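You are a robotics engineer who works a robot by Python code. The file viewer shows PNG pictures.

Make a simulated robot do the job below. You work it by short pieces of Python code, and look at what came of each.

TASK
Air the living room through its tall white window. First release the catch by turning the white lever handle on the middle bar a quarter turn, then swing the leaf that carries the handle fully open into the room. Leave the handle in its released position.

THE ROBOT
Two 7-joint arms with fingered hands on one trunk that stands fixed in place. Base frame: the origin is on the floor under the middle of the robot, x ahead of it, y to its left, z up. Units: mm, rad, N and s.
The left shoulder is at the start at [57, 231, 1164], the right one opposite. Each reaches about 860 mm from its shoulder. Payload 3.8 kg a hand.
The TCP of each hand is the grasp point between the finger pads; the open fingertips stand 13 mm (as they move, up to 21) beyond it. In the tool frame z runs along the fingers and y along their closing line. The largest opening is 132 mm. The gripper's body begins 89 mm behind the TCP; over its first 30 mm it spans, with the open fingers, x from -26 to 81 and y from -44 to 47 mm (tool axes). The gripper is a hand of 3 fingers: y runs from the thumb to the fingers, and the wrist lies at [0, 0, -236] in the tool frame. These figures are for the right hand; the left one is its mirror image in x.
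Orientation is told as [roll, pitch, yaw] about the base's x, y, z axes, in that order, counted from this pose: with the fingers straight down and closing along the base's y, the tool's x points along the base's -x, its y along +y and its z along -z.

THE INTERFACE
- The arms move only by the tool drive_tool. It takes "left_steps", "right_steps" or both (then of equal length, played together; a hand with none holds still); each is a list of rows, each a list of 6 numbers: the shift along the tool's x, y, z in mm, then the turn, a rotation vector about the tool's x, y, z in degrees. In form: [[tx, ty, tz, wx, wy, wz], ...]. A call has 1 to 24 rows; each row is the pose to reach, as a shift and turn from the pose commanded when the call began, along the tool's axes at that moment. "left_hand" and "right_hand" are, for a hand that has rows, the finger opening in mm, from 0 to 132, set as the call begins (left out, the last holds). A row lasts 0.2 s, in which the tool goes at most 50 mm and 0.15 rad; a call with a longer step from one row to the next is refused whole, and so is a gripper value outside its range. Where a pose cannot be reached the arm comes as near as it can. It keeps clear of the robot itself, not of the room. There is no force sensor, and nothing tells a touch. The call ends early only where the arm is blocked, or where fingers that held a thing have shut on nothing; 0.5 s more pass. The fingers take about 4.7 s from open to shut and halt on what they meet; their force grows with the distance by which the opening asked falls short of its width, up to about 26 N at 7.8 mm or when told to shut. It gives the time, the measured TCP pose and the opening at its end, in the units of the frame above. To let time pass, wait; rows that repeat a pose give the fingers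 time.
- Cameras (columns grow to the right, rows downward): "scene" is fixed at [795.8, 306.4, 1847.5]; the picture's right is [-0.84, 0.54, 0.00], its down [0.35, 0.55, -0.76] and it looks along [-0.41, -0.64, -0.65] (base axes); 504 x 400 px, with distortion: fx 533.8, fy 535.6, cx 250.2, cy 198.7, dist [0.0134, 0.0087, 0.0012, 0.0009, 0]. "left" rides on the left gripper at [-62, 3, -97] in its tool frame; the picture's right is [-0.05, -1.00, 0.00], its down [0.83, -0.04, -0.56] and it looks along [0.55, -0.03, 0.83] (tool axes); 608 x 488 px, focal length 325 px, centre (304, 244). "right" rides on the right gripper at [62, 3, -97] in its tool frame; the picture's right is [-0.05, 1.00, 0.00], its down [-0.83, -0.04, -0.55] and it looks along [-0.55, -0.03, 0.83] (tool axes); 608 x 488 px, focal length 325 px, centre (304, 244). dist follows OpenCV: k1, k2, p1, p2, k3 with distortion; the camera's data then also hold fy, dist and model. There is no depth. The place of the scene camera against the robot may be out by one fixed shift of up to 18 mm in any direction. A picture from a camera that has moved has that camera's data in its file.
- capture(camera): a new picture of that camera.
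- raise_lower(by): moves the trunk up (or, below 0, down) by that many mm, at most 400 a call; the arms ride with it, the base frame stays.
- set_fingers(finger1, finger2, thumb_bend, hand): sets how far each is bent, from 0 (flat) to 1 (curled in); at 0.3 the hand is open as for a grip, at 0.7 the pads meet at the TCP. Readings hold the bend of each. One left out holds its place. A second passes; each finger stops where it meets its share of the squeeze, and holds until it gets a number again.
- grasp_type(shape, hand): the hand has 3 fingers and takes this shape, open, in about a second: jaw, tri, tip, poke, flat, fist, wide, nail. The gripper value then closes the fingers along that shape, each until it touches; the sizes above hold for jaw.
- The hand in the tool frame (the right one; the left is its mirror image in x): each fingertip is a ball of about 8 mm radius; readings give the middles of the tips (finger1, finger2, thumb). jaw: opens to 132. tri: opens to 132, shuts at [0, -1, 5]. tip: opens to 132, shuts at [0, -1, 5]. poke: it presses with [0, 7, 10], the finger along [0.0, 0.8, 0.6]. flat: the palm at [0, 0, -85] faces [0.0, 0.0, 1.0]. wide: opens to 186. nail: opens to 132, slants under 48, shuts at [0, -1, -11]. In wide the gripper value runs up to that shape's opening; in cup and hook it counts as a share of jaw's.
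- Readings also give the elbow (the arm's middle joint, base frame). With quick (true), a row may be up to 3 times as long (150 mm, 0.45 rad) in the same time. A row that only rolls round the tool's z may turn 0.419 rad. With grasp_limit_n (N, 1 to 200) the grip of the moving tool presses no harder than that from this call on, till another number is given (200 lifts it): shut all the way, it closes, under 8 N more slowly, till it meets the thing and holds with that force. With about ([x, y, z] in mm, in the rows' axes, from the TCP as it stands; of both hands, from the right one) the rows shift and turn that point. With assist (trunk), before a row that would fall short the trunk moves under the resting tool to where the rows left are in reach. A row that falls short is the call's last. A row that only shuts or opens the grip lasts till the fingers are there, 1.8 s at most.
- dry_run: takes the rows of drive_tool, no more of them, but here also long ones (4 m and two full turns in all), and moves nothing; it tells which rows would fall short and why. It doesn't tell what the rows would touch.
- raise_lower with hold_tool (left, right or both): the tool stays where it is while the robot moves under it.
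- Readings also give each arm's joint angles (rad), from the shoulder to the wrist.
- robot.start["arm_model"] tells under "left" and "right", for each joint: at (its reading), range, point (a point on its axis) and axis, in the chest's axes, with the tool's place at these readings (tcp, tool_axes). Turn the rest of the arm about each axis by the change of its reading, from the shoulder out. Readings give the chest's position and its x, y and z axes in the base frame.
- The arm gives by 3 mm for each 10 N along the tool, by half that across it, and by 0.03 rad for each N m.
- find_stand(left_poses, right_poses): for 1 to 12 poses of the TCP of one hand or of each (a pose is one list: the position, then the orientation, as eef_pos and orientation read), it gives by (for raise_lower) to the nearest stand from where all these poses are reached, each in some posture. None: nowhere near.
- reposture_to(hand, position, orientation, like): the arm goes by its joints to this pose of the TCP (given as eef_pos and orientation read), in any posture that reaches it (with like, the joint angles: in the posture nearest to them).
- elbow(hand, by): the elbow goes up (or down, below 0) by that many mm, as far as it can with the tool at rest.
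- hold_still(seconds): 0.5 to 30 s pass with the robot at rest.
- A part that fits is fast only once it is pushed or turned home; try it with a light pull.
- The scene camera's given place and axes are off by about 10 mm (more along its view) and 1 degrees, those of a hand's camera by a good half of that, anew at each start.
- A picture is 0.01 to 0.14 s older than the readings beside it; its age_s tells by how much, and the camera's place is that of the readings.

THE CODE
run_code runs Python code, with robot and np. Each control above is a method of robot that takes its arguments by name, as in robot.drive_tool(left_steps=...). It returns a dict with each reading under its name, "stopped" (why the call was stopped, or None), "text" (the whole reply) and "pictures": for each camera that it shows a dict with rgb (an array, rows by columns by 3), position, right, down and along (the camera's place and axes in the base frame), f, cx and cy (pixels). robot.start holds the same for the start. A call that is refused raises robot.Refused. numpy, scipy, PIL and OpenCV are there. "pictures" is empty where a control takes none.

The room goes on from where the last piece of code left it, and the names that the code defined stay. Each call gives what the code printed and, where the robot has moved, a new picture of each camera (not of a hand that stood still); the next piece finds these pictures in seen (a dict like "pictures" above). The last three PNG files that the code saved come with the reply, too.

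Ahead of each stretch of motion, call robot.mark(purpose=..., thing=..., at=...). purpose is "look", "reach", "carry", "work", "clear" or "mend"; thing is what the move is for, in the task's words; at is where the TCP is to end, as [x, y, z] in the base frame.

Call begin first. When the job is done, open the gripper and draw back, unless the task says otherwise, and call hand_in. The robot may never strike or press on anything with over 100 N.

Request:
begin()

```text
The code runs in /workdir/runs/start0.
clock: 0.0
left_eef_pos: [302.9, -25.4, 1331.8]
left_orientation: [-0.002, -0.001, 0.002]
left_gripper_width: 131.8
left_shape: jaw
left_bend: [0.3, 0.3, 0.3]
left_fingertips: [[-12.2, 74.2, 5.0], [11.2, 73.9, 5.4], [-0.3, -74.5, 4.3]]
left_joint angles: [2.775, 0.668, -1.274, 1.241, -0.717, 2.011, -0.119]
left_elbow: [253.0, 229.5, 1421.6]
right_eef_pos: [372.2, -387.5, 1332.1]
right_orientation: [0.0, -0.002, 0.002]
right_gripper_width: 132.0
right_shape: jaw
right_bend: [0.3, 0.3, 0.3]
right_fingertips: [[12.0, 73.5, 5.4], [-12.5, 73.7, 4.9], [0.2, -74.8, 4.4]]
right_joint angles: [2.862, 0.286, 1.737, 1.257, 0.723, 2.011, 0.454]
right_elbow: [239.8, -162.3, 1417.8]
trunk travel left (down, up): [-433.0, 49.0]
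chest position: [18.4, 0.2, 1137.2]
chest axes: [[0.9476, 0.0, -0.3193], [0.0, 1.0, 0.0], [0.3193, 0.0, 0.9476]]
at 0 s; pictures: scene, right, left
```

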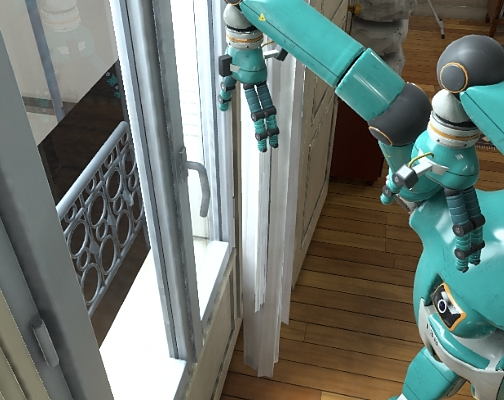

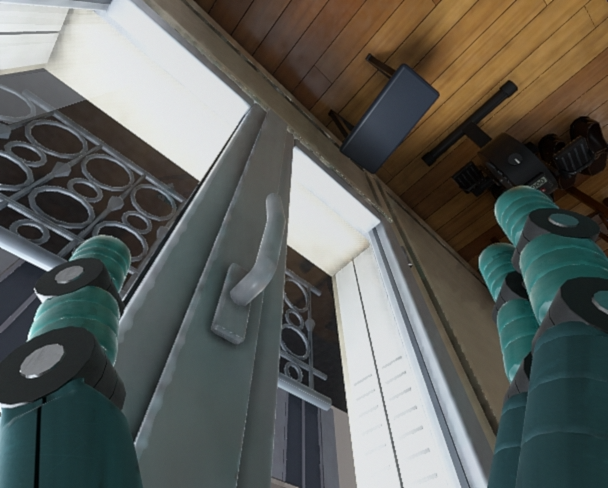

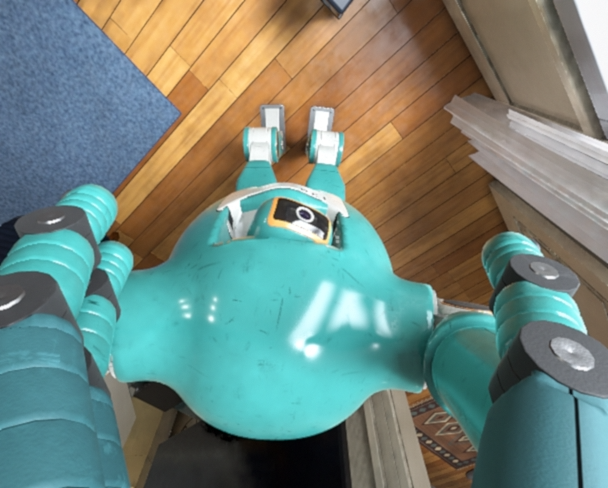

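```python
import numpy as np, cv2
from PIL import Image
np.set_printoptions(precision=4, suppress=True)
s=robot.start
print(s.keys())
for k,p in s['pictures'].items():
    print(k,{a:b for a,b in p.items() if a!='rgb'})
    Image.fromarray(p['rgb']).resize((p['rgb'].shape[1]*2,p['rgb'].shape[0]*2),Image.LANCZOS).save(f'{k}0.png')
print(s['arm_model'])
import os; print(os.getcwd(), os.listdir('.'))
```

```text
dict_keys(['stopped', 'text', 'clock', 'left_eef_pos', 'left_orientation', 'left_gripper_width', 'left_shape', 'left_bend', 'left_fingertips', 'left_joint angles', 'left_elbow', 'right_eef_pos', 'right_orientation', 'right_gripper_width', 'right_shape', 'right_bend', 'right_fingertips', 'right_joint angles', 'right_elbow', 'trunk travel left (down, up)', 'chest position', 'chest axes', 'pictures', 'arm_model'])
scene {'position': array([ 795.8,  306.4, 1847.5]), 'right': array([-0.8433,  0.5375,  0.    ]), 'down': array([ 0.3482,  0.5463, -0.7618]), 'along': array([-0.4095, -0.6424, -0.6478]), 'f': 533.8, 'cx': 250.2, 'cy': 198.7, 'fy': 535.6, 'dist': array([0.0134, 0.0087, 0.0012, 0.0009, 0.    ]), 'model': 'radial', 'age_s': 0.098}
right {'position': array([ 309.3, -386. , 1429.7]), 'right': array([ 0.0486,  0.9988, -0.0026]), 'down': array([ 0.8297, -0.0389,  0.5568]), 'along': array([ 0.556 , -0.0292, -0.8306]), 'f': 325.1, 'cx': 304.0, 'cy': 244.0, 'age_s': 0.031}
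left {'position': array([ 365.1,  -22.3, 1429.6]), 'right': array([ 0.0536, -0.9986,  0.0047]), 'down': array([-0.83  , -0.0419,  0.5562]), 'along': array([-0.5552, -0.0337, -0.8311]), 'f': 325.1, 'cx': 304.0, 'cy': 244.0, 'age_s': 0.036}
{'left': {'at': [2.77525, 0.66898, -1.27392, 1.24163, -0.71663, 2.00992, -0.11816], 'range': [[-1.15192, 2.96706], [-0.40143, 2.56563], [-2.56563, 2.56563], [0.03491, 2.51327], [-2.86234, 2.86234], [-2.00713, 2.00713], [-3.00197, 3.00197]], 'point': [[20.0, 173.9, 0.0], [27.3, 231.2, 37.7], [59.6, 239.7, 128.5], [130.6, 230.4, 344.5], [138.2, 156.7, 411.3], [131.4, -24.9, 500.3], [148.9, -25.0, 448.1]], 'axis': [[0.0, -0.9553, -0.2955], [-0.9337, -0.1059, 0.3422], [-0.3341, -0.0872, -0.9385], [0.9306, -0.1885, -0.3138], [0.0335, 0.8975, -0.4397], [0.9411, 0.1197, 0.3161], [-0.3187, 0.0026, 0.9479]], 'slides': [False, False, False, False, False, False, False], 'tcp': [206.7, -25.5, 276.3], 'tool_axes': [[-0.9479, -0.0018, -0.3187], [-0.0009, 1.0, -0.003], [0.3187, -0.0026, -0.9479]]}, 'right': {'at': [2.86217, 0.28536, 1.73678, 1.25664, 0.72204, 2.00992, 0.45309], 'range': [[-1.15192, 2.96706], [-0.40143, 2.56563], [-2.56563, 2.56563], [0.03491, 2.51327], [-2.86234, 2.86234], [-2.00713, 2.00713], [-3.00197, 3.00197]], 'point': [[20.0, -173.9, 0.0], [25.6, -231.1, 38.2], [52.3, -202.3, 126.6], [119.3, -163.2, 340.6], [148.5, -223.5, 414.4], [197.1, -388.0, 521.8], [214.7, -388.0, 469.8]], 'axis': [[0.0, -0.9553, 0.2955], [0.9612, -0.0815, -0.2635], [0.2758, 0.298, 0.9139], [0.9473, 0.0768, -0.3109], [0.2401, -0.8128, 0.5308], [0.851, 0.4393, 0.2877], [0.3206, -0.0007, -0.9472]], 'slides': [False, False, False, False, False, False, False], 'tcp': [272.9, -388.1, 298.0], 'tool_axes': [[-0.9472, -0.0016, -0.3206], [-0.0013, 1.0, -0.0012], [0.3206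, -0.0007, -0.9472]]}}
/workdir/runs/start0 ['now.json', '.link', 'left0.png', '.new', '.mark', '.shown', 'right0.png', 'scene0.png', 'printed.txt', 'pics']
at 0 s; pictures: scene0.png, right0.png, left0.png
```

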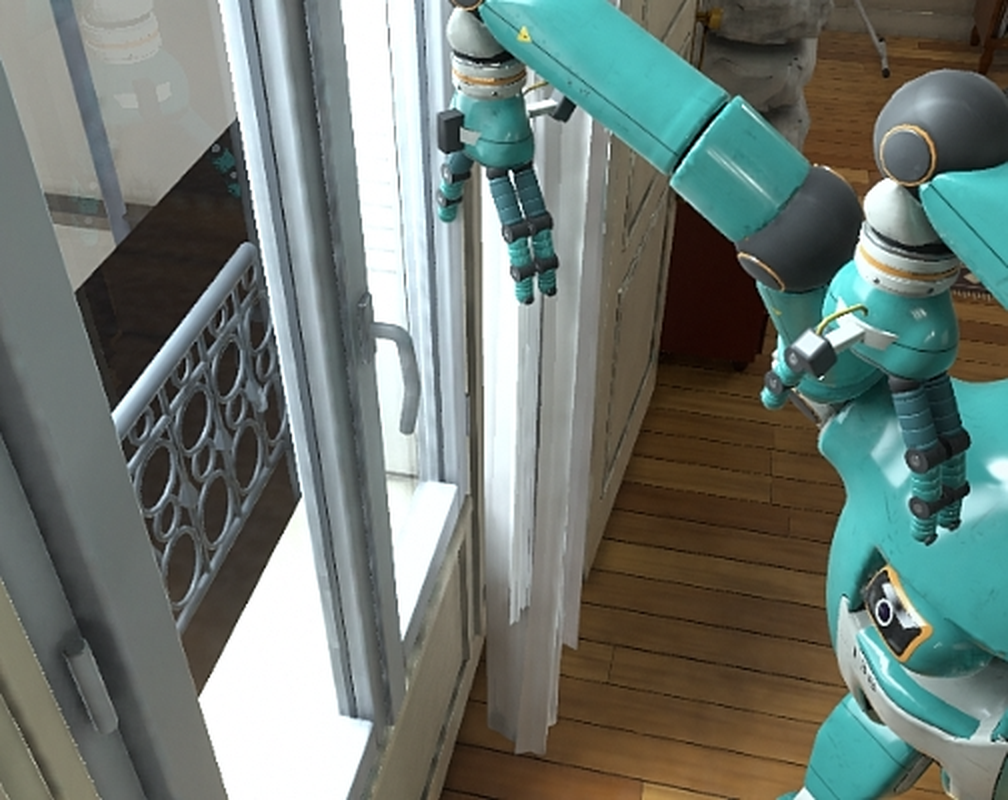

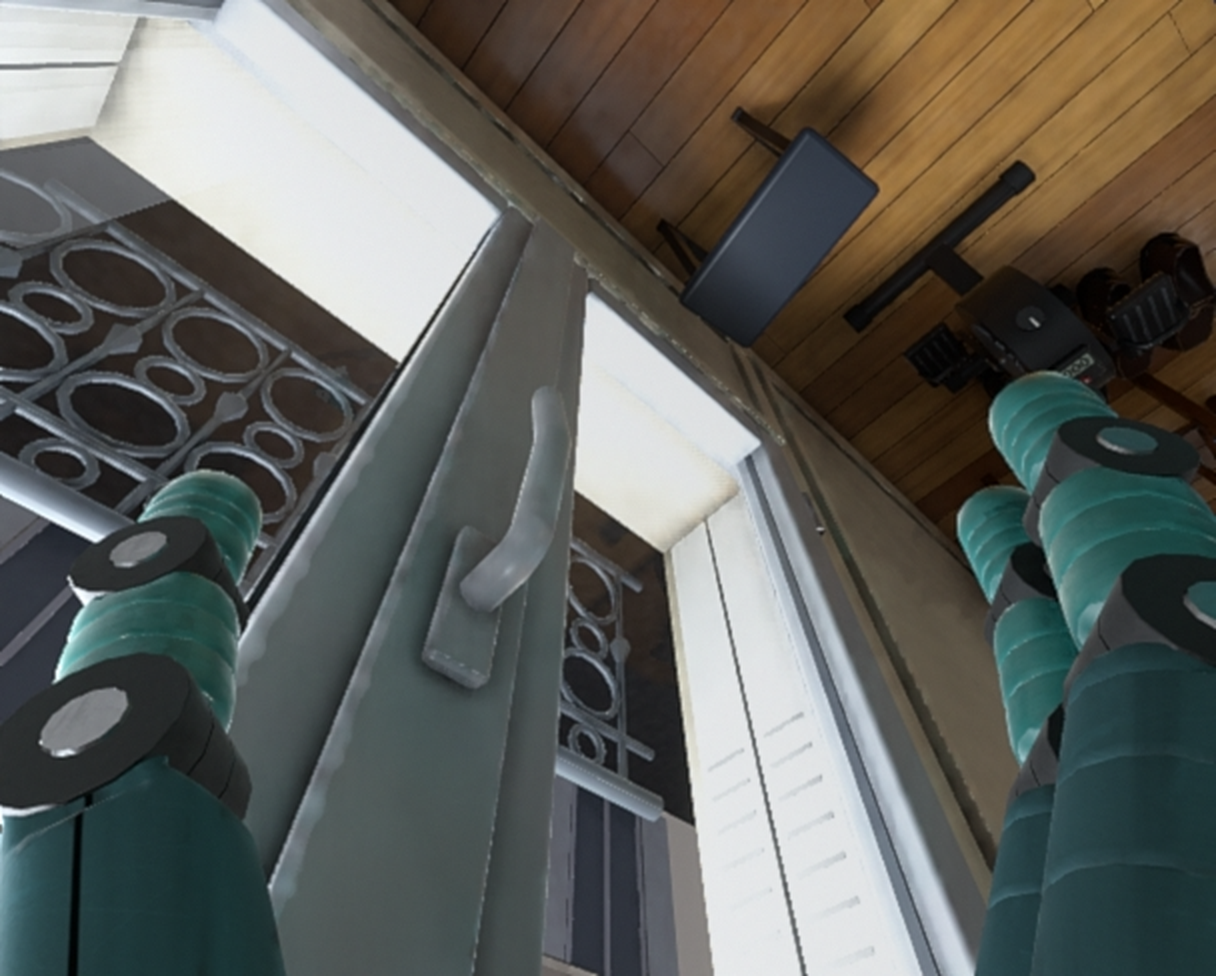

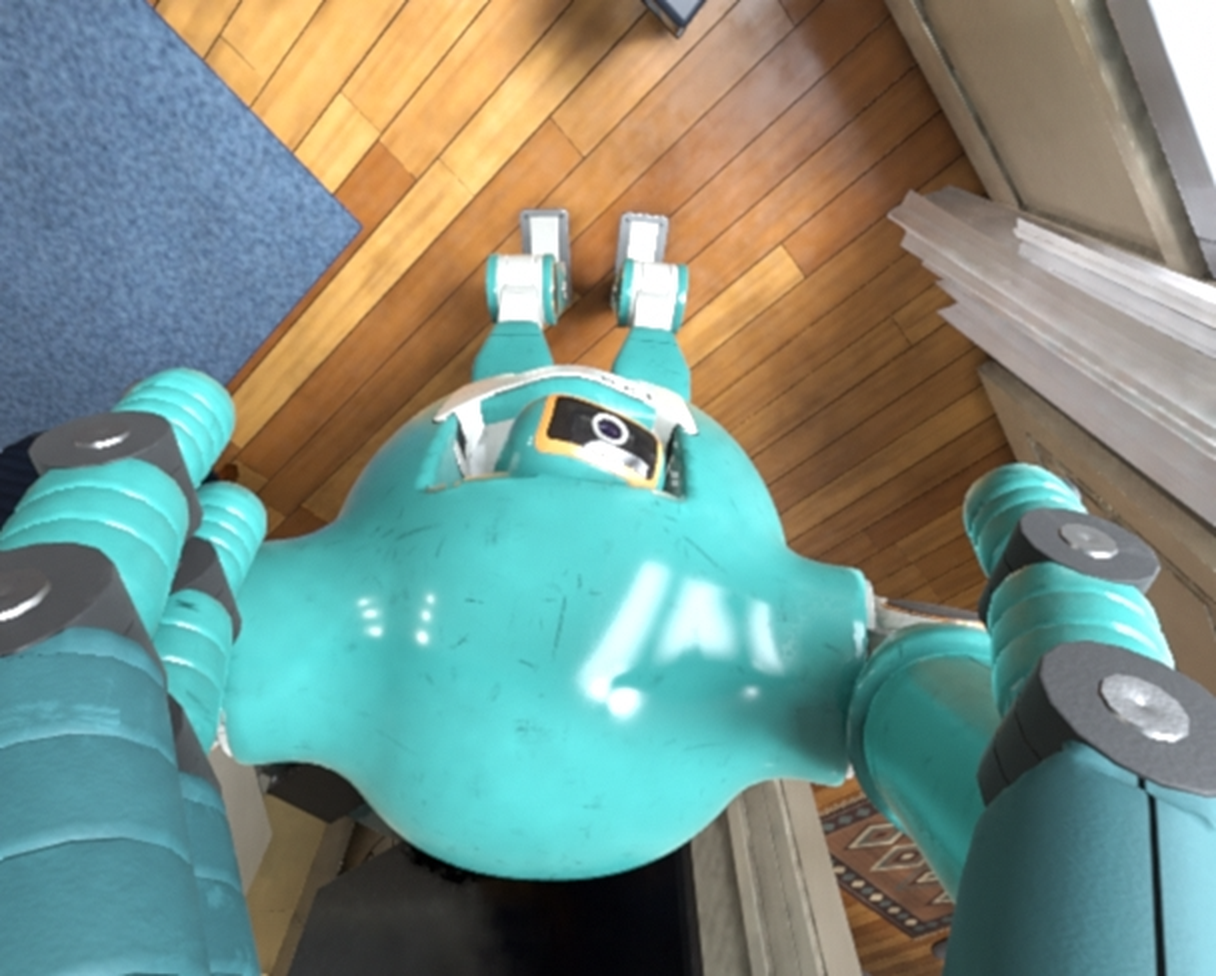

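```python
P0=s['pictures']
def ray(p,u,v):
    if 'dist' in p and p.get('dist') is not None:
        K=np.array([[p['f'],0,p['cx']],[0,p.get('fy',p['f']),p['cy']],[0,0,1]])
        x,y=cv2.undistortPoints(np.array([[[u,v]]],float),K,np.array(p['dist']))[0,0]
    else:
        x=(u-p['cx'])/p['f']; y=(v-p['cy'])/p['f']
    d=np.array(p['right'])*x+np.array(p['down'])*y+np.array(p['along'])
    return np.array(p['position'],float), d/np.linalg.norm(d)
def proj(p,X):
    d=np.array(X,float)-p['position']
    x=d@p['right']/(d@p['along']); y=d@p['down']/(d@p['along'])
    if 'dist' in p and p.get('dist') is not None:
        k1,k2,p1,p2,k3=p['dist']; r2=x*x+y*y
        k=1+k1*r2+k2*r2*r2+k3*r2**3
        x,y=x*k+2*p1*x*y+p2*(r2+2*x*x), y*k+p1*(r2+2*y*y)+2*p2*x*y
    return np.array([p['cx']+p['f']*x,p['cy']+p.get('fy',p['f'])*y])
def tri(*rs):
    A=np.zeros((3,3));b=np.zeros(3)
    for o,d in rs:
        M=np.eye(3)-np.outer(d,d);A+=M;b+=M@o
    X=np.linalg.solve(A,b)
    return X,[np.linalg.norm(np.cross(X-o,d)) for o,d in rs]
def onplane(r,n,c):
    o,d=r;n=np.array(n,float);return o+d*((c-o@n)/(d@n))
from PIL import ImageDraw
def crop(p,box,sc,name,grid=10,gamma=1.0,pts=None):
    rgb=p['rgb']
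    if gamma!=1: rgb=(255*(rgb/255.)**gamma).astype(np.uint8)
    im=Image.fromarray(rgb).crop(box); im=im.resize((im.width*sc,im.height*sc),Image.BICUBIC)
    d=ImageDraw.Draw(im)
    if grid:
        for u in range((box[0]//grid+1)*grid,box[2],grid):
            x=(u-box[0]+.5)*sc; d.line([(x,0),(x,8)],fill=(255,0,0)); d.text((x+2,8),str(u),fill=(255,0,0))
        for v in range((box[1]//grid+1)*grid,box[3],grid):
            y=(v-box[1]+.5)*sc; d.line([(0,y),(8,y)],fill=(255,0,0)); d.text((10,y-5),str(v),fill=(255,0,0))
        for u in range((box[0]//grid+1)*grid,box[2],grid):
          for v in range((box[1]//grid+1)*grid,box[3],grid):
            x=(u-box[0]+.5)*sc;y=(v-box[1]+.5)*sc; d.rectangle([x-.5,y-.5,x+.5,y+.5],fill=(255,0,0))
    if pts is not None:
        for X in pts:
            u,v=proj(p,X); x=(u-box[0]+.5)*sc;y=(v-box[1]+.5)*sc
            d.ellipse([x-3,y-3,x+3,y+3],outline=(255,255,0))
    im.save(name)
crop(P0['scene'],(150,120,250,240),9,'a.png')
crop(P0['right'],(190,180,310,360),6,'b.png',gamma=0.8)
crop(P0['scene'],(0,220,280,400),4,'c.png',grid=20)
```

```text
at 0 s; pictures: a.png, b.png, c.png
```

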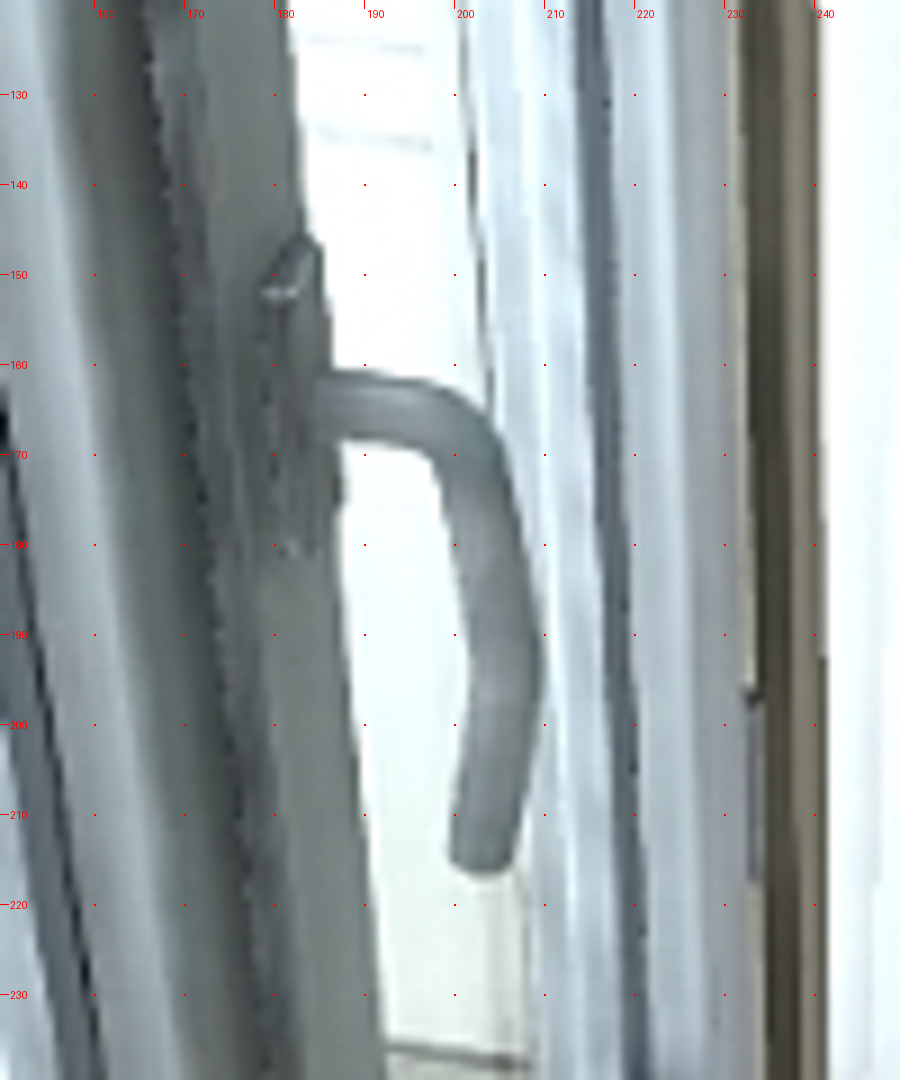

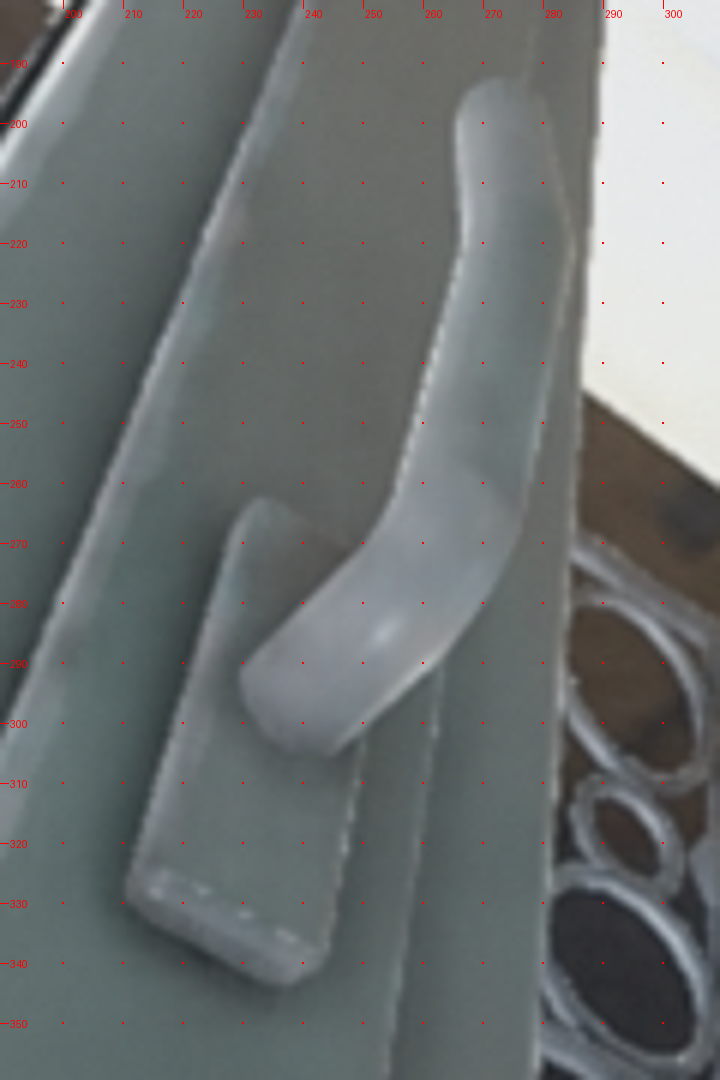

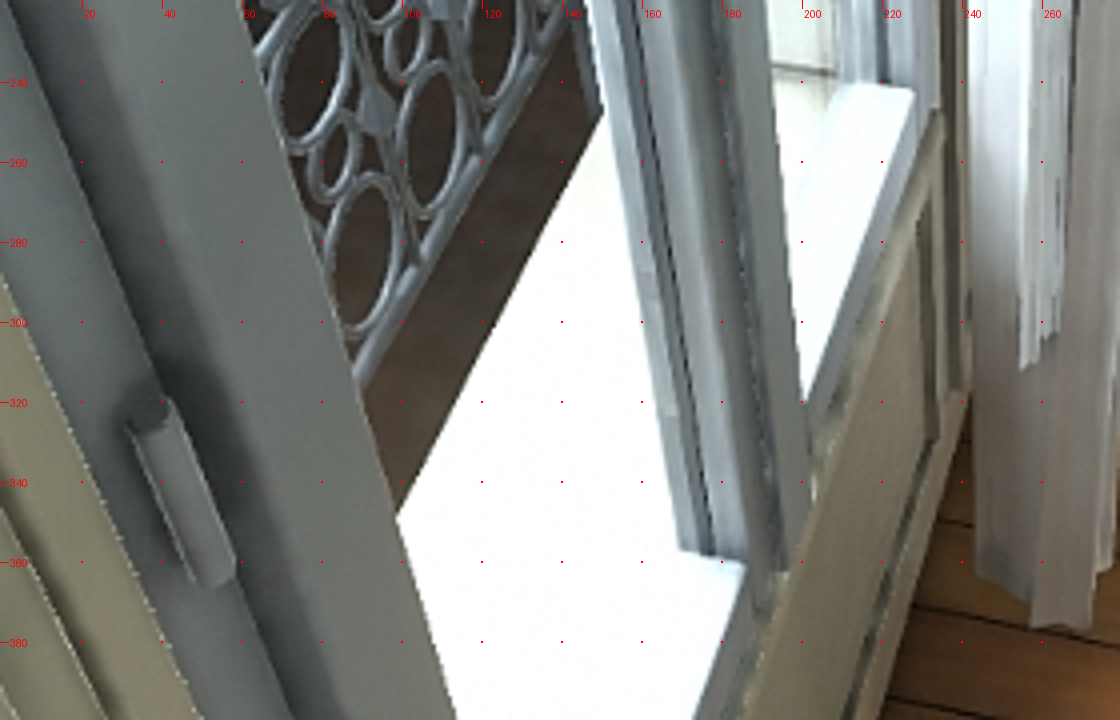

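```python
S,Rr,L=P0['scene'],P0['right'],P0['left']
for n,a,b in [('root',(184.5,164.3),(237,297)),('tip',(203,214.5),(271.5,198)),('bend',(200.5,168),(264,272)),('mid',(206,193),(275.5,222)),
 ('platetopL',(182,152),(241,337)),('platetopR',(184.5,147),(213,324)),
 ('hingeL',(44,343),(406,257)),('hingeLtop',(37,322),(410,265)),('left leaf inner corner at mid',(185.5,360),(294.5,146)),
 ('right leaf inner corner far',(228,242),(127,-3))]:
    print(n,tri(ray(S,*a),ray(Rr,*b)))
# tips check
def Rm(o):
    from scipy.spatial.transform import Rotation as Ro
    return Ro.from_euler('xyz',o).as_matrix()@np.diag([-1,1,-1.])
pts=[]
for h in ['left','right']:
    R=Rm(s[h+'_orientation'])
    for t in s[h+'_fingertips']:
        X=np.array(s[h+'_eef_pos'])+R@np.array(t); pts.append(X); print(h,X,proj(S,X))
crop(S,(200,0,504,300),4,'a.png',grid=20,pts=pts)
crop(Rr,(270,100,500,360),4,'b.png',grid=20,gamma=0.8)
crop(Rr,(60,0,330,200),4,'c.png',grid=20,gamma=0.9)
```

```text
root (array([ 469.5055, -440.4507, 1251.1618]), [np.float64(4.4046840308340816), np.float64(4.404684030834116)])
tip (array([ 449.278 , -423.1877, 1127.4075]), [np.float64(5.285662770014988), np.float64(5.285662770015229)])
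bend (array([ 448.7197, -418.0522, 1248.3729]), [np.float64(5.027983814102289), np.float64(5.027983814102379)])
mid (array([ 443.3586, -414.0943, 1187.5285]), [np.float64(5.046556546532739), np.float64(5.046556546532679)])
platetopL (array([ 474.3981, -433.2681, 1284.9488]), [np.float64(3.5944267574125734), np.float64(3.5944267574123385)])
platetopR (array([ 462.1599, -448.8143, 1283.2723]), [np.float64(4.6208311995198805), np.float64(4.620831199520039)])
hingeL (array([ 722.2698, -282.1437, 1028.966 ]), [np.float64(105.38703445983039), np.float64(105.38703445983059)])
hingeLtop (array([ 715.4026, -288.7128, 1070.4584]), [np.float64(111.87004290928014), np.float64(111.8700429092801)])
left leaf inner corner at mid (array([ 531.1681, -416.9043,  687.8294]), [np.float64(5.593295806110815), np.float64(5.593295806110802)])
right leaf inner corner far (array([ 246.7825, -691.1787,  714.168 ]), [np.float64(7.0342812715502765), np.float64(7.034281271550322)])
left [ 314.9567   48.8141 1326.6638] [454.6714 266.8654]
left [ 291.5578   48.4665 1326.241 ] [466.5756 259.8546]
left [ 303.3532  -99.9077 1327.6493] [381.8684 200.4741]
right [ 360.0638 -314.0241 1326.676 ] [270.0413 143.7084]
right [ 384.5624 -313.7751 1327.225 ] [258.1488 147.9554]
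right [ 372.1584 -462.3002 1327.6996] [220.4873 107.256 ]
at 0 s; pictures: a.png, b.png, c.png
```

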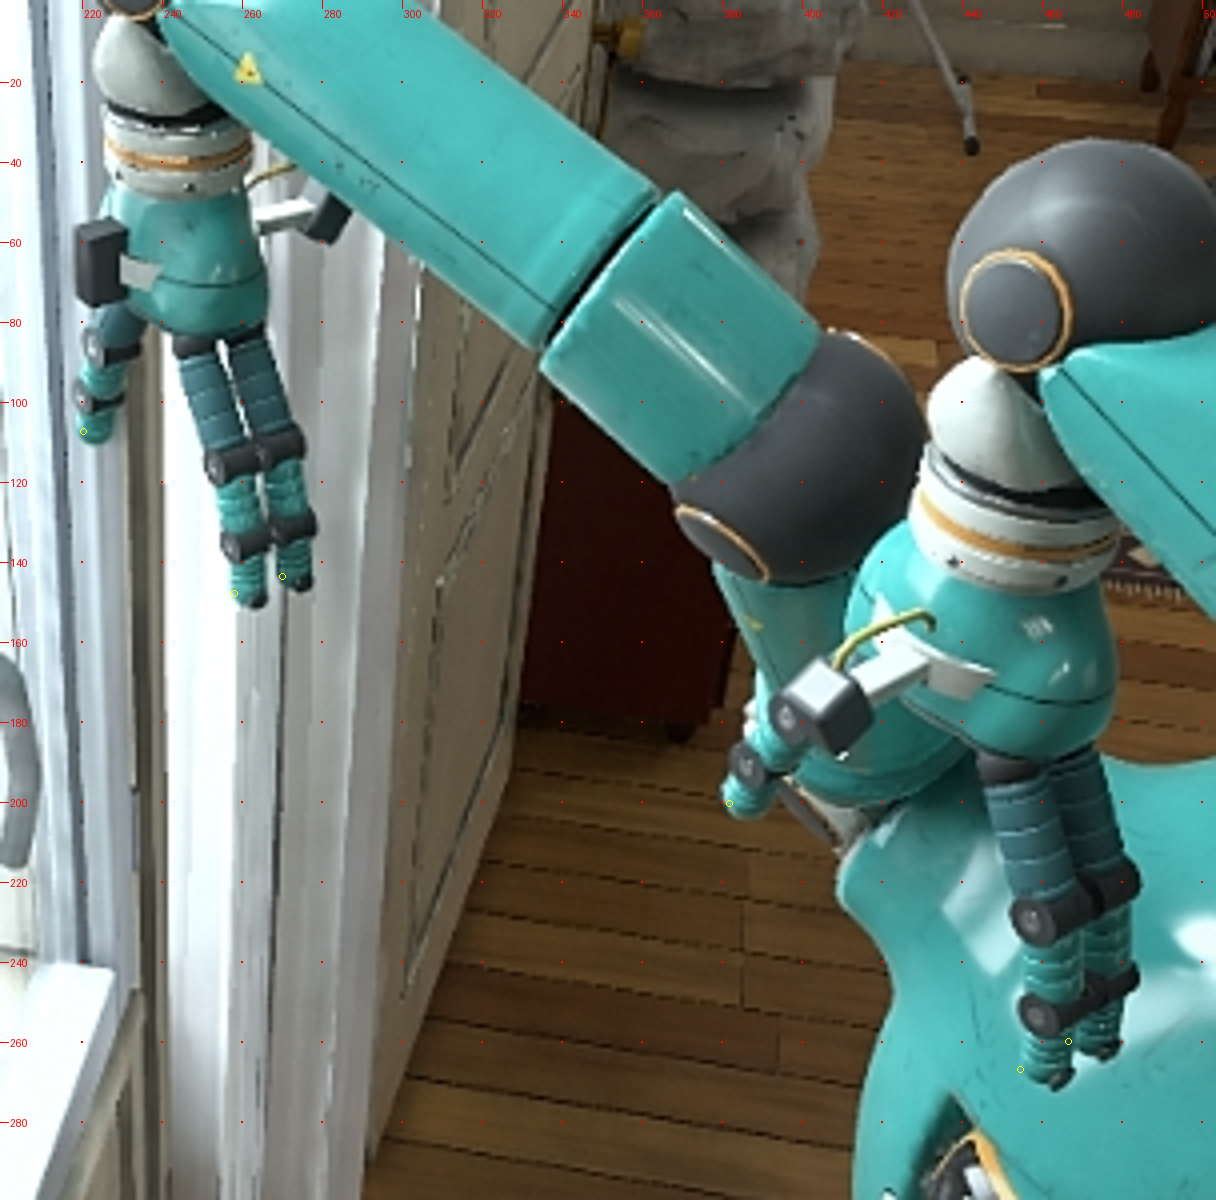

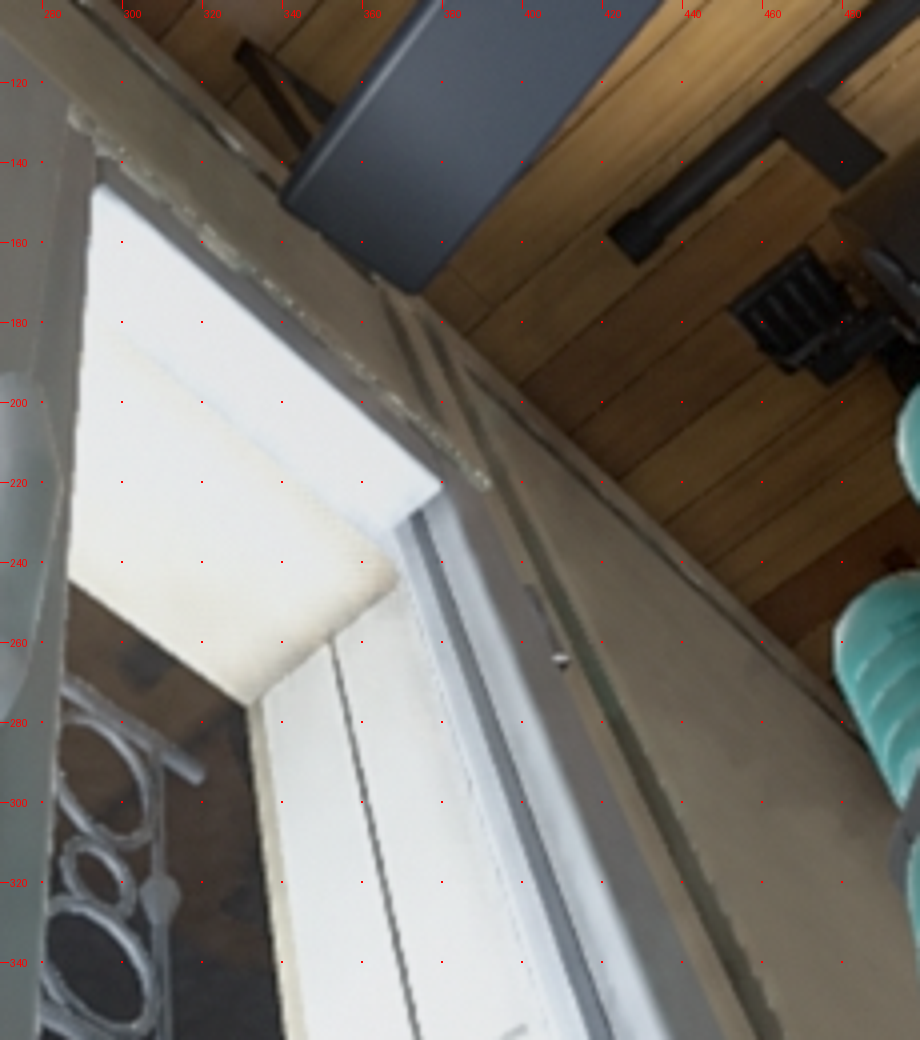

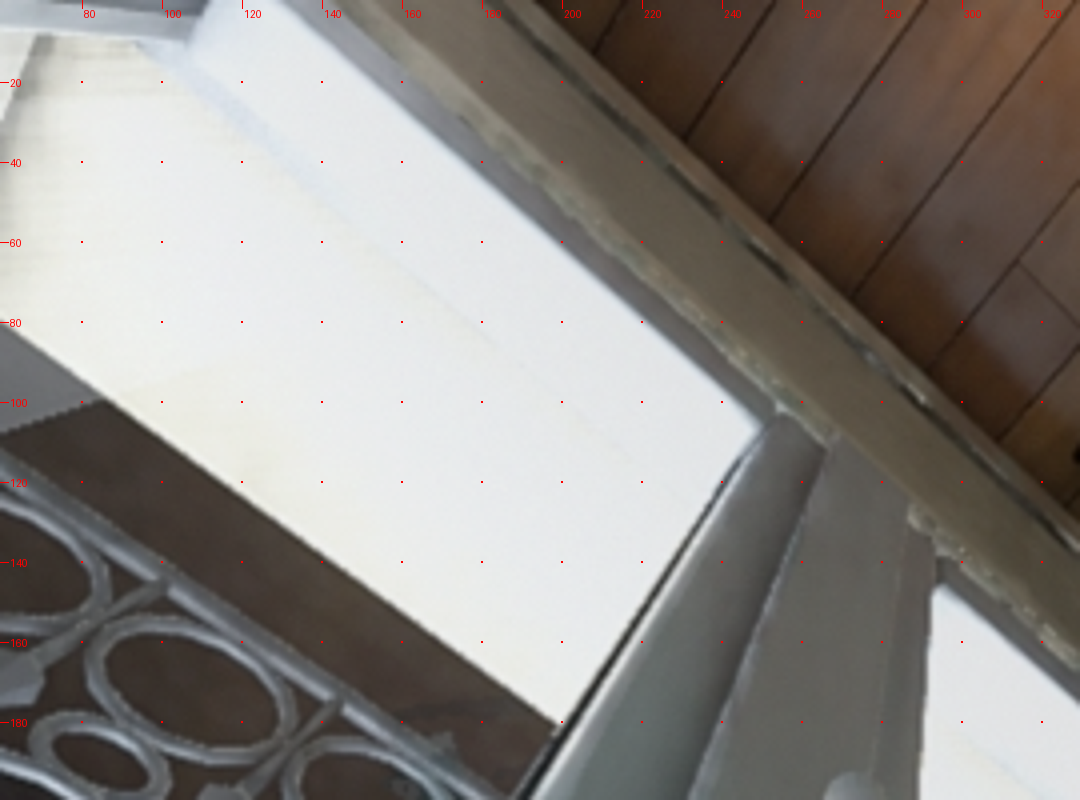

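```python
from scipy.ndimage import map_coordinates, gaussian_filter
from scipy.spatial.transform import Rotation as Ro
def edge(p,a,b,w=3,n=30,sign=0):
    g=gaussian_filter(p['rgb'].astype(float).mean(2),0.6)
    a=np.array(a,float);b=np.array(b,float);t=(b-a)/np.linalg.norm(b-a);nn=np.array([-t[1],t[0]])
    ss=np.arange(-w,w+.01,.1);out=[]
    for k in np.linspace(0,1,n):
        c=a+(b-a)*k
        v=np.mean([map_coordinates(g,[(c[1]+j*t[1]+ss*nn[1]),(c[0]+j*t[0]+ss*nn[0])],order=3,mode='nearest') for j in (-1,0,1)],0)
        d=np.gradient(v); d=np.abs(d) if sign==0 else d*sign
        out.append(c+nn*ss[np.argmax(d)])
    out=np.array(out)
    for it in range(3):
        m=out.mean(0);U,Sg,Vt=np.linalg.svd(out-m);r=(out-m)@Vt[1]
        out=out[np.abs(r)<max(2*r.std(),0.2)]
    return out,r.std()
def plane_n(p,pts):
    D=np.array([ray(p,*q)[1] for q in pts]);return np.linalg.svd(D)[2][2]
def hdir(p,pts):
    d=np.cross(plane_n(p,pts),[0,0,1]);return np.degrees(np.arctan2(d[1],d[0]))%180
H={'R rail right':(Rr,(135,4),(246,104)),'R rail left':(Rr,(299,149),(377,218)),'R sill out':(Rr,(62,81),(196,179)),'R sill out2':(Rr,(290,246),(329,274)),
 'R skirting':(Rr,(198,3),(335,138)),'R skirting2':(Rr,(385,182),(475,270)),
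 'S sill out':(S,(101,343),(148,252)),'S rail right':(S,(202,316),(227,246)),'S rail left':(S,(174,397),(184.5,364)),'S wall floor':(S,(293,287),(326,195)),
 'L skirting':(L,(445,3),(489,92)),'L rail':(L,(576,3),(606,80)),'L rug':(L,(76,3),(176,110)),'L rug2':(L,(177,119),(120,187))}
HE={}
for k,(p,a,b) in H.items():
    e,sd=edge(p,a,b);HE[k]=(p,e);print(k,len(e),round(sd,2),round(hdir(p,e),2))
V={'R stile left edge':(Rr,(292,150),(286.5,240)),'R stile left edge b':(Rr,(279,385),(271.5,470)),'R strip right':(Rr,(260,125),(137,440)),'R strip left':(Rr,(262,300),(237,480)),
'R shutter':(Rr,(353,262),(402,484)),'R reveal':(Rr,(332,280),(347,405)),
'S stile':(S,(188,185),(200,315)),'S near stile':(S,(25,125),(86,305)),'S jamb':(S,(240,90),(242,290))}
VE={}
for k,(p,a,b) in V.items():
    e,sd=edge(p,a,b);VE[k]=(p,e);n=plane_n(p,e);print(k,len(e),round(sd,2),np.degrees(np.arcsin(n[2])).round(2),round(hdir(p,e),2))
```

```text
R rail right 30 0.07 45.61
R rail left 30 0.06 45.38
R sill out 30 0.07 45.4
R sill out2 30 0.04 45.47
R skirting 28 0.07 45.3
R skirting2 29 0.07 45.32
S sill out 30 0.08 44.77
S rail right 30 0.05 45.06
S rail left 30 0.07 45.12
S wall floor 29 0.08 38.9
L skirting 30 0.05 45.29
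L rail 29 0.07 45.68
L rug 24 0.31 41.73
L rug2 26 0.12 134.77
R stile left edge 30 0.15 0.6 172.28
R stile left edge b 29 0.22 -0.72 172.24
R strip right 27 0.06 -0.58 151.16
R strip left 29 0.11 -0.52 167.29
R shutter 25 0.08 0.45 11.83
R reveal 30 0.09 -0.53 5.12
S stile 29 0.17 -0.18 65.92
S near stile 27 0.42 -0.22 83.57
S jamb 25 0.15 -0.17 58.59
at 0 s; pictures: none, as the robot has not moved
```

```python
from scipy.optimize import least_squares
def adj(p,x):
    q=dict(p);Rr_=Ro.from_rotvec(np.radians(x[3:6])).as_matrix()
    q['position']=p['position']+x[:3]
    for k in('right','down','along'):q[k]=Rr_@p[k]
    return q
tipsuv=[(461.5,266.5),(473.5,259),(385,199.5),(273.7,143.3),(262,147.5),(223,106.5)]
corr=[((184.5,164.3),(237,297)),((203,214.5),(271.5,198)),((185.5,360),(294.5,146)),((183.2,149.5),(227,330.5)),((228,242),(122,-7))]
def res(x):
    cs={id(S):adj(S,x[:6]),id(Rr):adj(Rr,x[6:12]),id(L):adj(L,x[12:18])};a=np.radians(x[18]);u=np.array([np.cos(a),np.sin(a),0])
    r=list(x[:3]/12)+list(x[3:6]/.7)+list(x[6:9]/3.5)+list(x[9:12]/.4)+list(x[12:15]/3.5)+list(x[15:18]/.4)
    for k,(p,e) in HE.items():
        if k in('S wall floor','L rug','L rug2'):continue
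        ln=np.linalg.norm(e[0]-e[-1]);r.append(plane_n(cs[id(p)],e[::3])@u/(0.25/ln))
    for k,(p,e) in VE.items():
        ln=np.linalg.norm(e[0]-e[-1]);r.append(abs(plane_n(cs[id(p)],e[::3])[2])/(0.35/ln))
    for X,uv in zip(pts,tipsuv): r+=list((proj(cs[id(S)],X)-uv)/.6)
    for a_,b_ in corr: r.append(tri(ray(cs[id(S)],*a_),ray(cs[id(Rr)],*b_))[1][0]/1.2)
    return np.abs(np.array(r))
f=least_squares(res,np.r_[np.zeros(18)+.01,45.],diff_step=None,x_scale=np.r_[[10]*3,[1]*3,[3]*3,[.5]*3,[3]*3,[.5]*3,1]);print(f.x.round(2),f.cost);print(f.fun.round(1))
S2,R2,L2=adj(S,f.x[:6]),adj(Rr,f.x[6:12]),adj(L,f.x[12:18]);xS=f.x[:6].copy();xR=f.x[6:12].copy();xL=f.x[12:18].copy()
U=np.array([1,1,0])/2**.5;N=np.array([-1,1,0])/2**.5;Z=np.array([0,0,1.])
W=np.array([U,N,Z])
for n,a,b in [('root',(184.5,164.3),(237,297)),('tip',(203,214.5),(271.5,198)),('bend',(200.5,168),(264,272)),('mid',(206,193),(275.5,222)),
 ('platetopL',(182,152),(241,337)),('platetopR',(184.5,147),(213,324)),('left leaf inner corner at mid',(185.5,360),(294.5,146)),('right far',(228,242),(122,-7))]:
    X,e=tri(ray(S2,*a),ray(R2,*b));print(n,X.round(1),(W@X).round(1),round(e[0],1))
```

```text
[ 3.85 -6.73 -3.3  -0.   -0.06 -0.12 -1.92  3.14 -2.85  0.52 -0.19 -0.43
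  0.   -0.   -0.    0.25 -0.25 -0.42 44.83] 22.5293560911604
[0.3 0.6 0.3 0.  0.1 0.2 0.5 0.9 0.8 1.3 0.5 1.1 0.  0.  0.  0.6 0.6 1.1
 2.6 0.2 1.4 0.2 0.4 0.3 1.2 0.3 0.2 0.5 1.2 0.4 0.1 0.5 0.5 0.1 0.  1.5
 2.5 1.9 0.9 0.1 1.1 0.6 2.9 0.5 0.3 0.5 0.6 0.4 0.5 0.  0.4 0.4 0.1 0.4
 0. ]
root [ 472.2 -440.6 1247.7] [  22.3 -645.5 1247.7] 0.4
tip [ 451.4 -421.8 1126. ] [  20.9 -617.4 1126. ] 0.4
bend [ 451.3 -417.8 1245.4] [  23.7 -614.5 1245.4] 0.8
mid [ 445.6 -413.2 1185.4] [  22.9 -607.2 1185.4] 0.4
platetopL [ 477.5 -433.6 1281.6] [  31.  -644.2 1281.6] 0.0
platetopR [ 465.1 -449.5 1279.4] [  11.  -646.7 1279.4] 1.0
left leaf inner corner at mid [ 533.3 -412.3  694.2] [  85.6 -668.7  694.2] 0.2
right far [ 243.8 -693.8  706.8] [-318.2 -663.   706.8] 0.0
at 0 s; pictures: none, as the robot has not moved
```

```python
def az_int(r1,r2):
    (o1,d1),(o2,d2)=r1,r2
    t=np.linalg.solve(np.array([d1[:2],-d2[:2]]).T,(o2-o1)[:2]);return o1+d1*t[0],o2+d2*t[1]
for a,b in [((37,323),(409.5,264.5)),((53,362),(402.5,247))]:
    A,B=az_int(ray(S2,*a),ray(R2,*b));print(A.round(1),(W@A).round(1),B[2].round())
def wp(p,uv,n): return (W@onplane(ray(p,*uv),N,n)).round(1)
print('right hinge',wp(S2,(233.5,197),-658),wp(S2,(233.5,197),-662))
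for k in ['R stile left edge','R stile left edge b','R strip right','R strip left']:
    e=VE[k][1]
    print(k,[wp(R2,e[i],n) for n in(-655,-666) for i in (0,-1)])
print('right stile edge',wp(R2,(250,110),-666),wp(R2,(125,320),-666),wp(R2,(205,186),-666))
print('left pane far corner',wp(R2,(380,221),-666), 'leaf bottom corner',wp(R2,(391,222),-666))
print('plate',[wp(R2,q,-645.5) for q in [(213,323),(244,339),(231,260),(256,275)]])
print('lever profile in scene')
for q in [(187,160.3),(187,168),(197,162),(197,170),(204,168),(199.5,177),(207,177),(201.5,190),(209.7,190),(201,200),(209.5,200),(199.3,213),(207,213),(203,216.7)]:
    print(q,(W@onplane(ray(S2,*q),U,22.5)).round(1))
print('width',[wp(R2,q,-609) for q in [(266.5,220),(285,224),(257,260),(276.5,266)]])
crop(Rr,(120,300,320,488),6,'a.png',grid=20,gamma=0.7)
crop(S,(100,0,240,160),7,'b.png',grid=20,gamma=1)
crop(L,(420,0,608,260),4,'c.png',grid=20,gamma=1)
```

```text
[ 803.5 -150.2 1336.7] [ 461.9 -674.4 1336.7] 802.0
[ 803.9 -147.8 1261.2] [ 463.9 -672.9 1261.2] 727.0
right hinge [-378.6 -658.   834.1] [-393.8 -662.   820.9]
R stile left edge [array([  70.5, -655. ,  784.9]), array([  71.2, -655. , 1110.8]), array([  78.7, -666. ,  742.6]), array([  79.4, -666. , 1090. ])]
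R stile left edge b [array([  71.3, -655. , 1296.3]), array([  71.1, -655. , 1346.3]), array([  79.5, -666. , 1287.7]), array([  79.3, -666. , 1340.9])]
R strip right [array([  -6.8, -655. ,  870.8]), array([  -6.4, -655. , 1353.6]), array([  -3.7, -666. ,  834.2]), array([  -3.3, -666. , 1348.8])]
R strip left [array([  50.6, -655. , 1224.5]), array([  50.4, -655. , 1356.1]), array([  57.4, -666. , 1211.2]), array([  57.2, -666. , 1351.4])]
right stile edge [ -35.9 -666.   723.1] [ -35.2 -666.  1291.9] [ -35.2 -666.  1099.2]
left pane far corner [ 373.2 -666.   704.8] leaf bottom corner [ 443.6 -666.   629.4]
plate [array([   9.9, -645.5, 1281.1]), array([  34.3, -645.5, 1280.6]), array([   9.3, -645.5, 1213.9]), array([  34.6, -645.5, 1212.7])]
lever profile in scene
(187, 160.3) [  22.5 -639.4 1257.7]
(187, 168) [  22.5 -640.9 1239.6]
(197, 162) [  22.5 -620.2 1256.8]
(197, 170) [  22.5 -621.5 1238.1]
(204, 168) [  22.5 -607.4 1245. ]
(199.5, 177) [  22.5 -617.6 1222.1]
(207, 177) [  22.5 -602.8 1224.6]
(201.5, 190) [  22.5 -615.6 1190.8]
(209.7, 190) [  22.5 -599.1 1193.7]
(201, 200) [  22.5 -618.3 1165.1]
(209.5, 200) [  22.5 -600.8 1168.2]
(199.3, 213) [  22.5 -624.  1129.9]
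(207, 213) [  22.5 -607.9 1133. ]
(203, 216.7) [  22.5 -616.8 1121.3]
width [array([  14.7, -609. , 1189.8]), array([  34. , -609. , 1174.6]), array([  12.9, -609. , 1247.2]), array([  29.5, -609. , 1239.7])]
at 0 s; pictures: a.png, b.png, c.png
```

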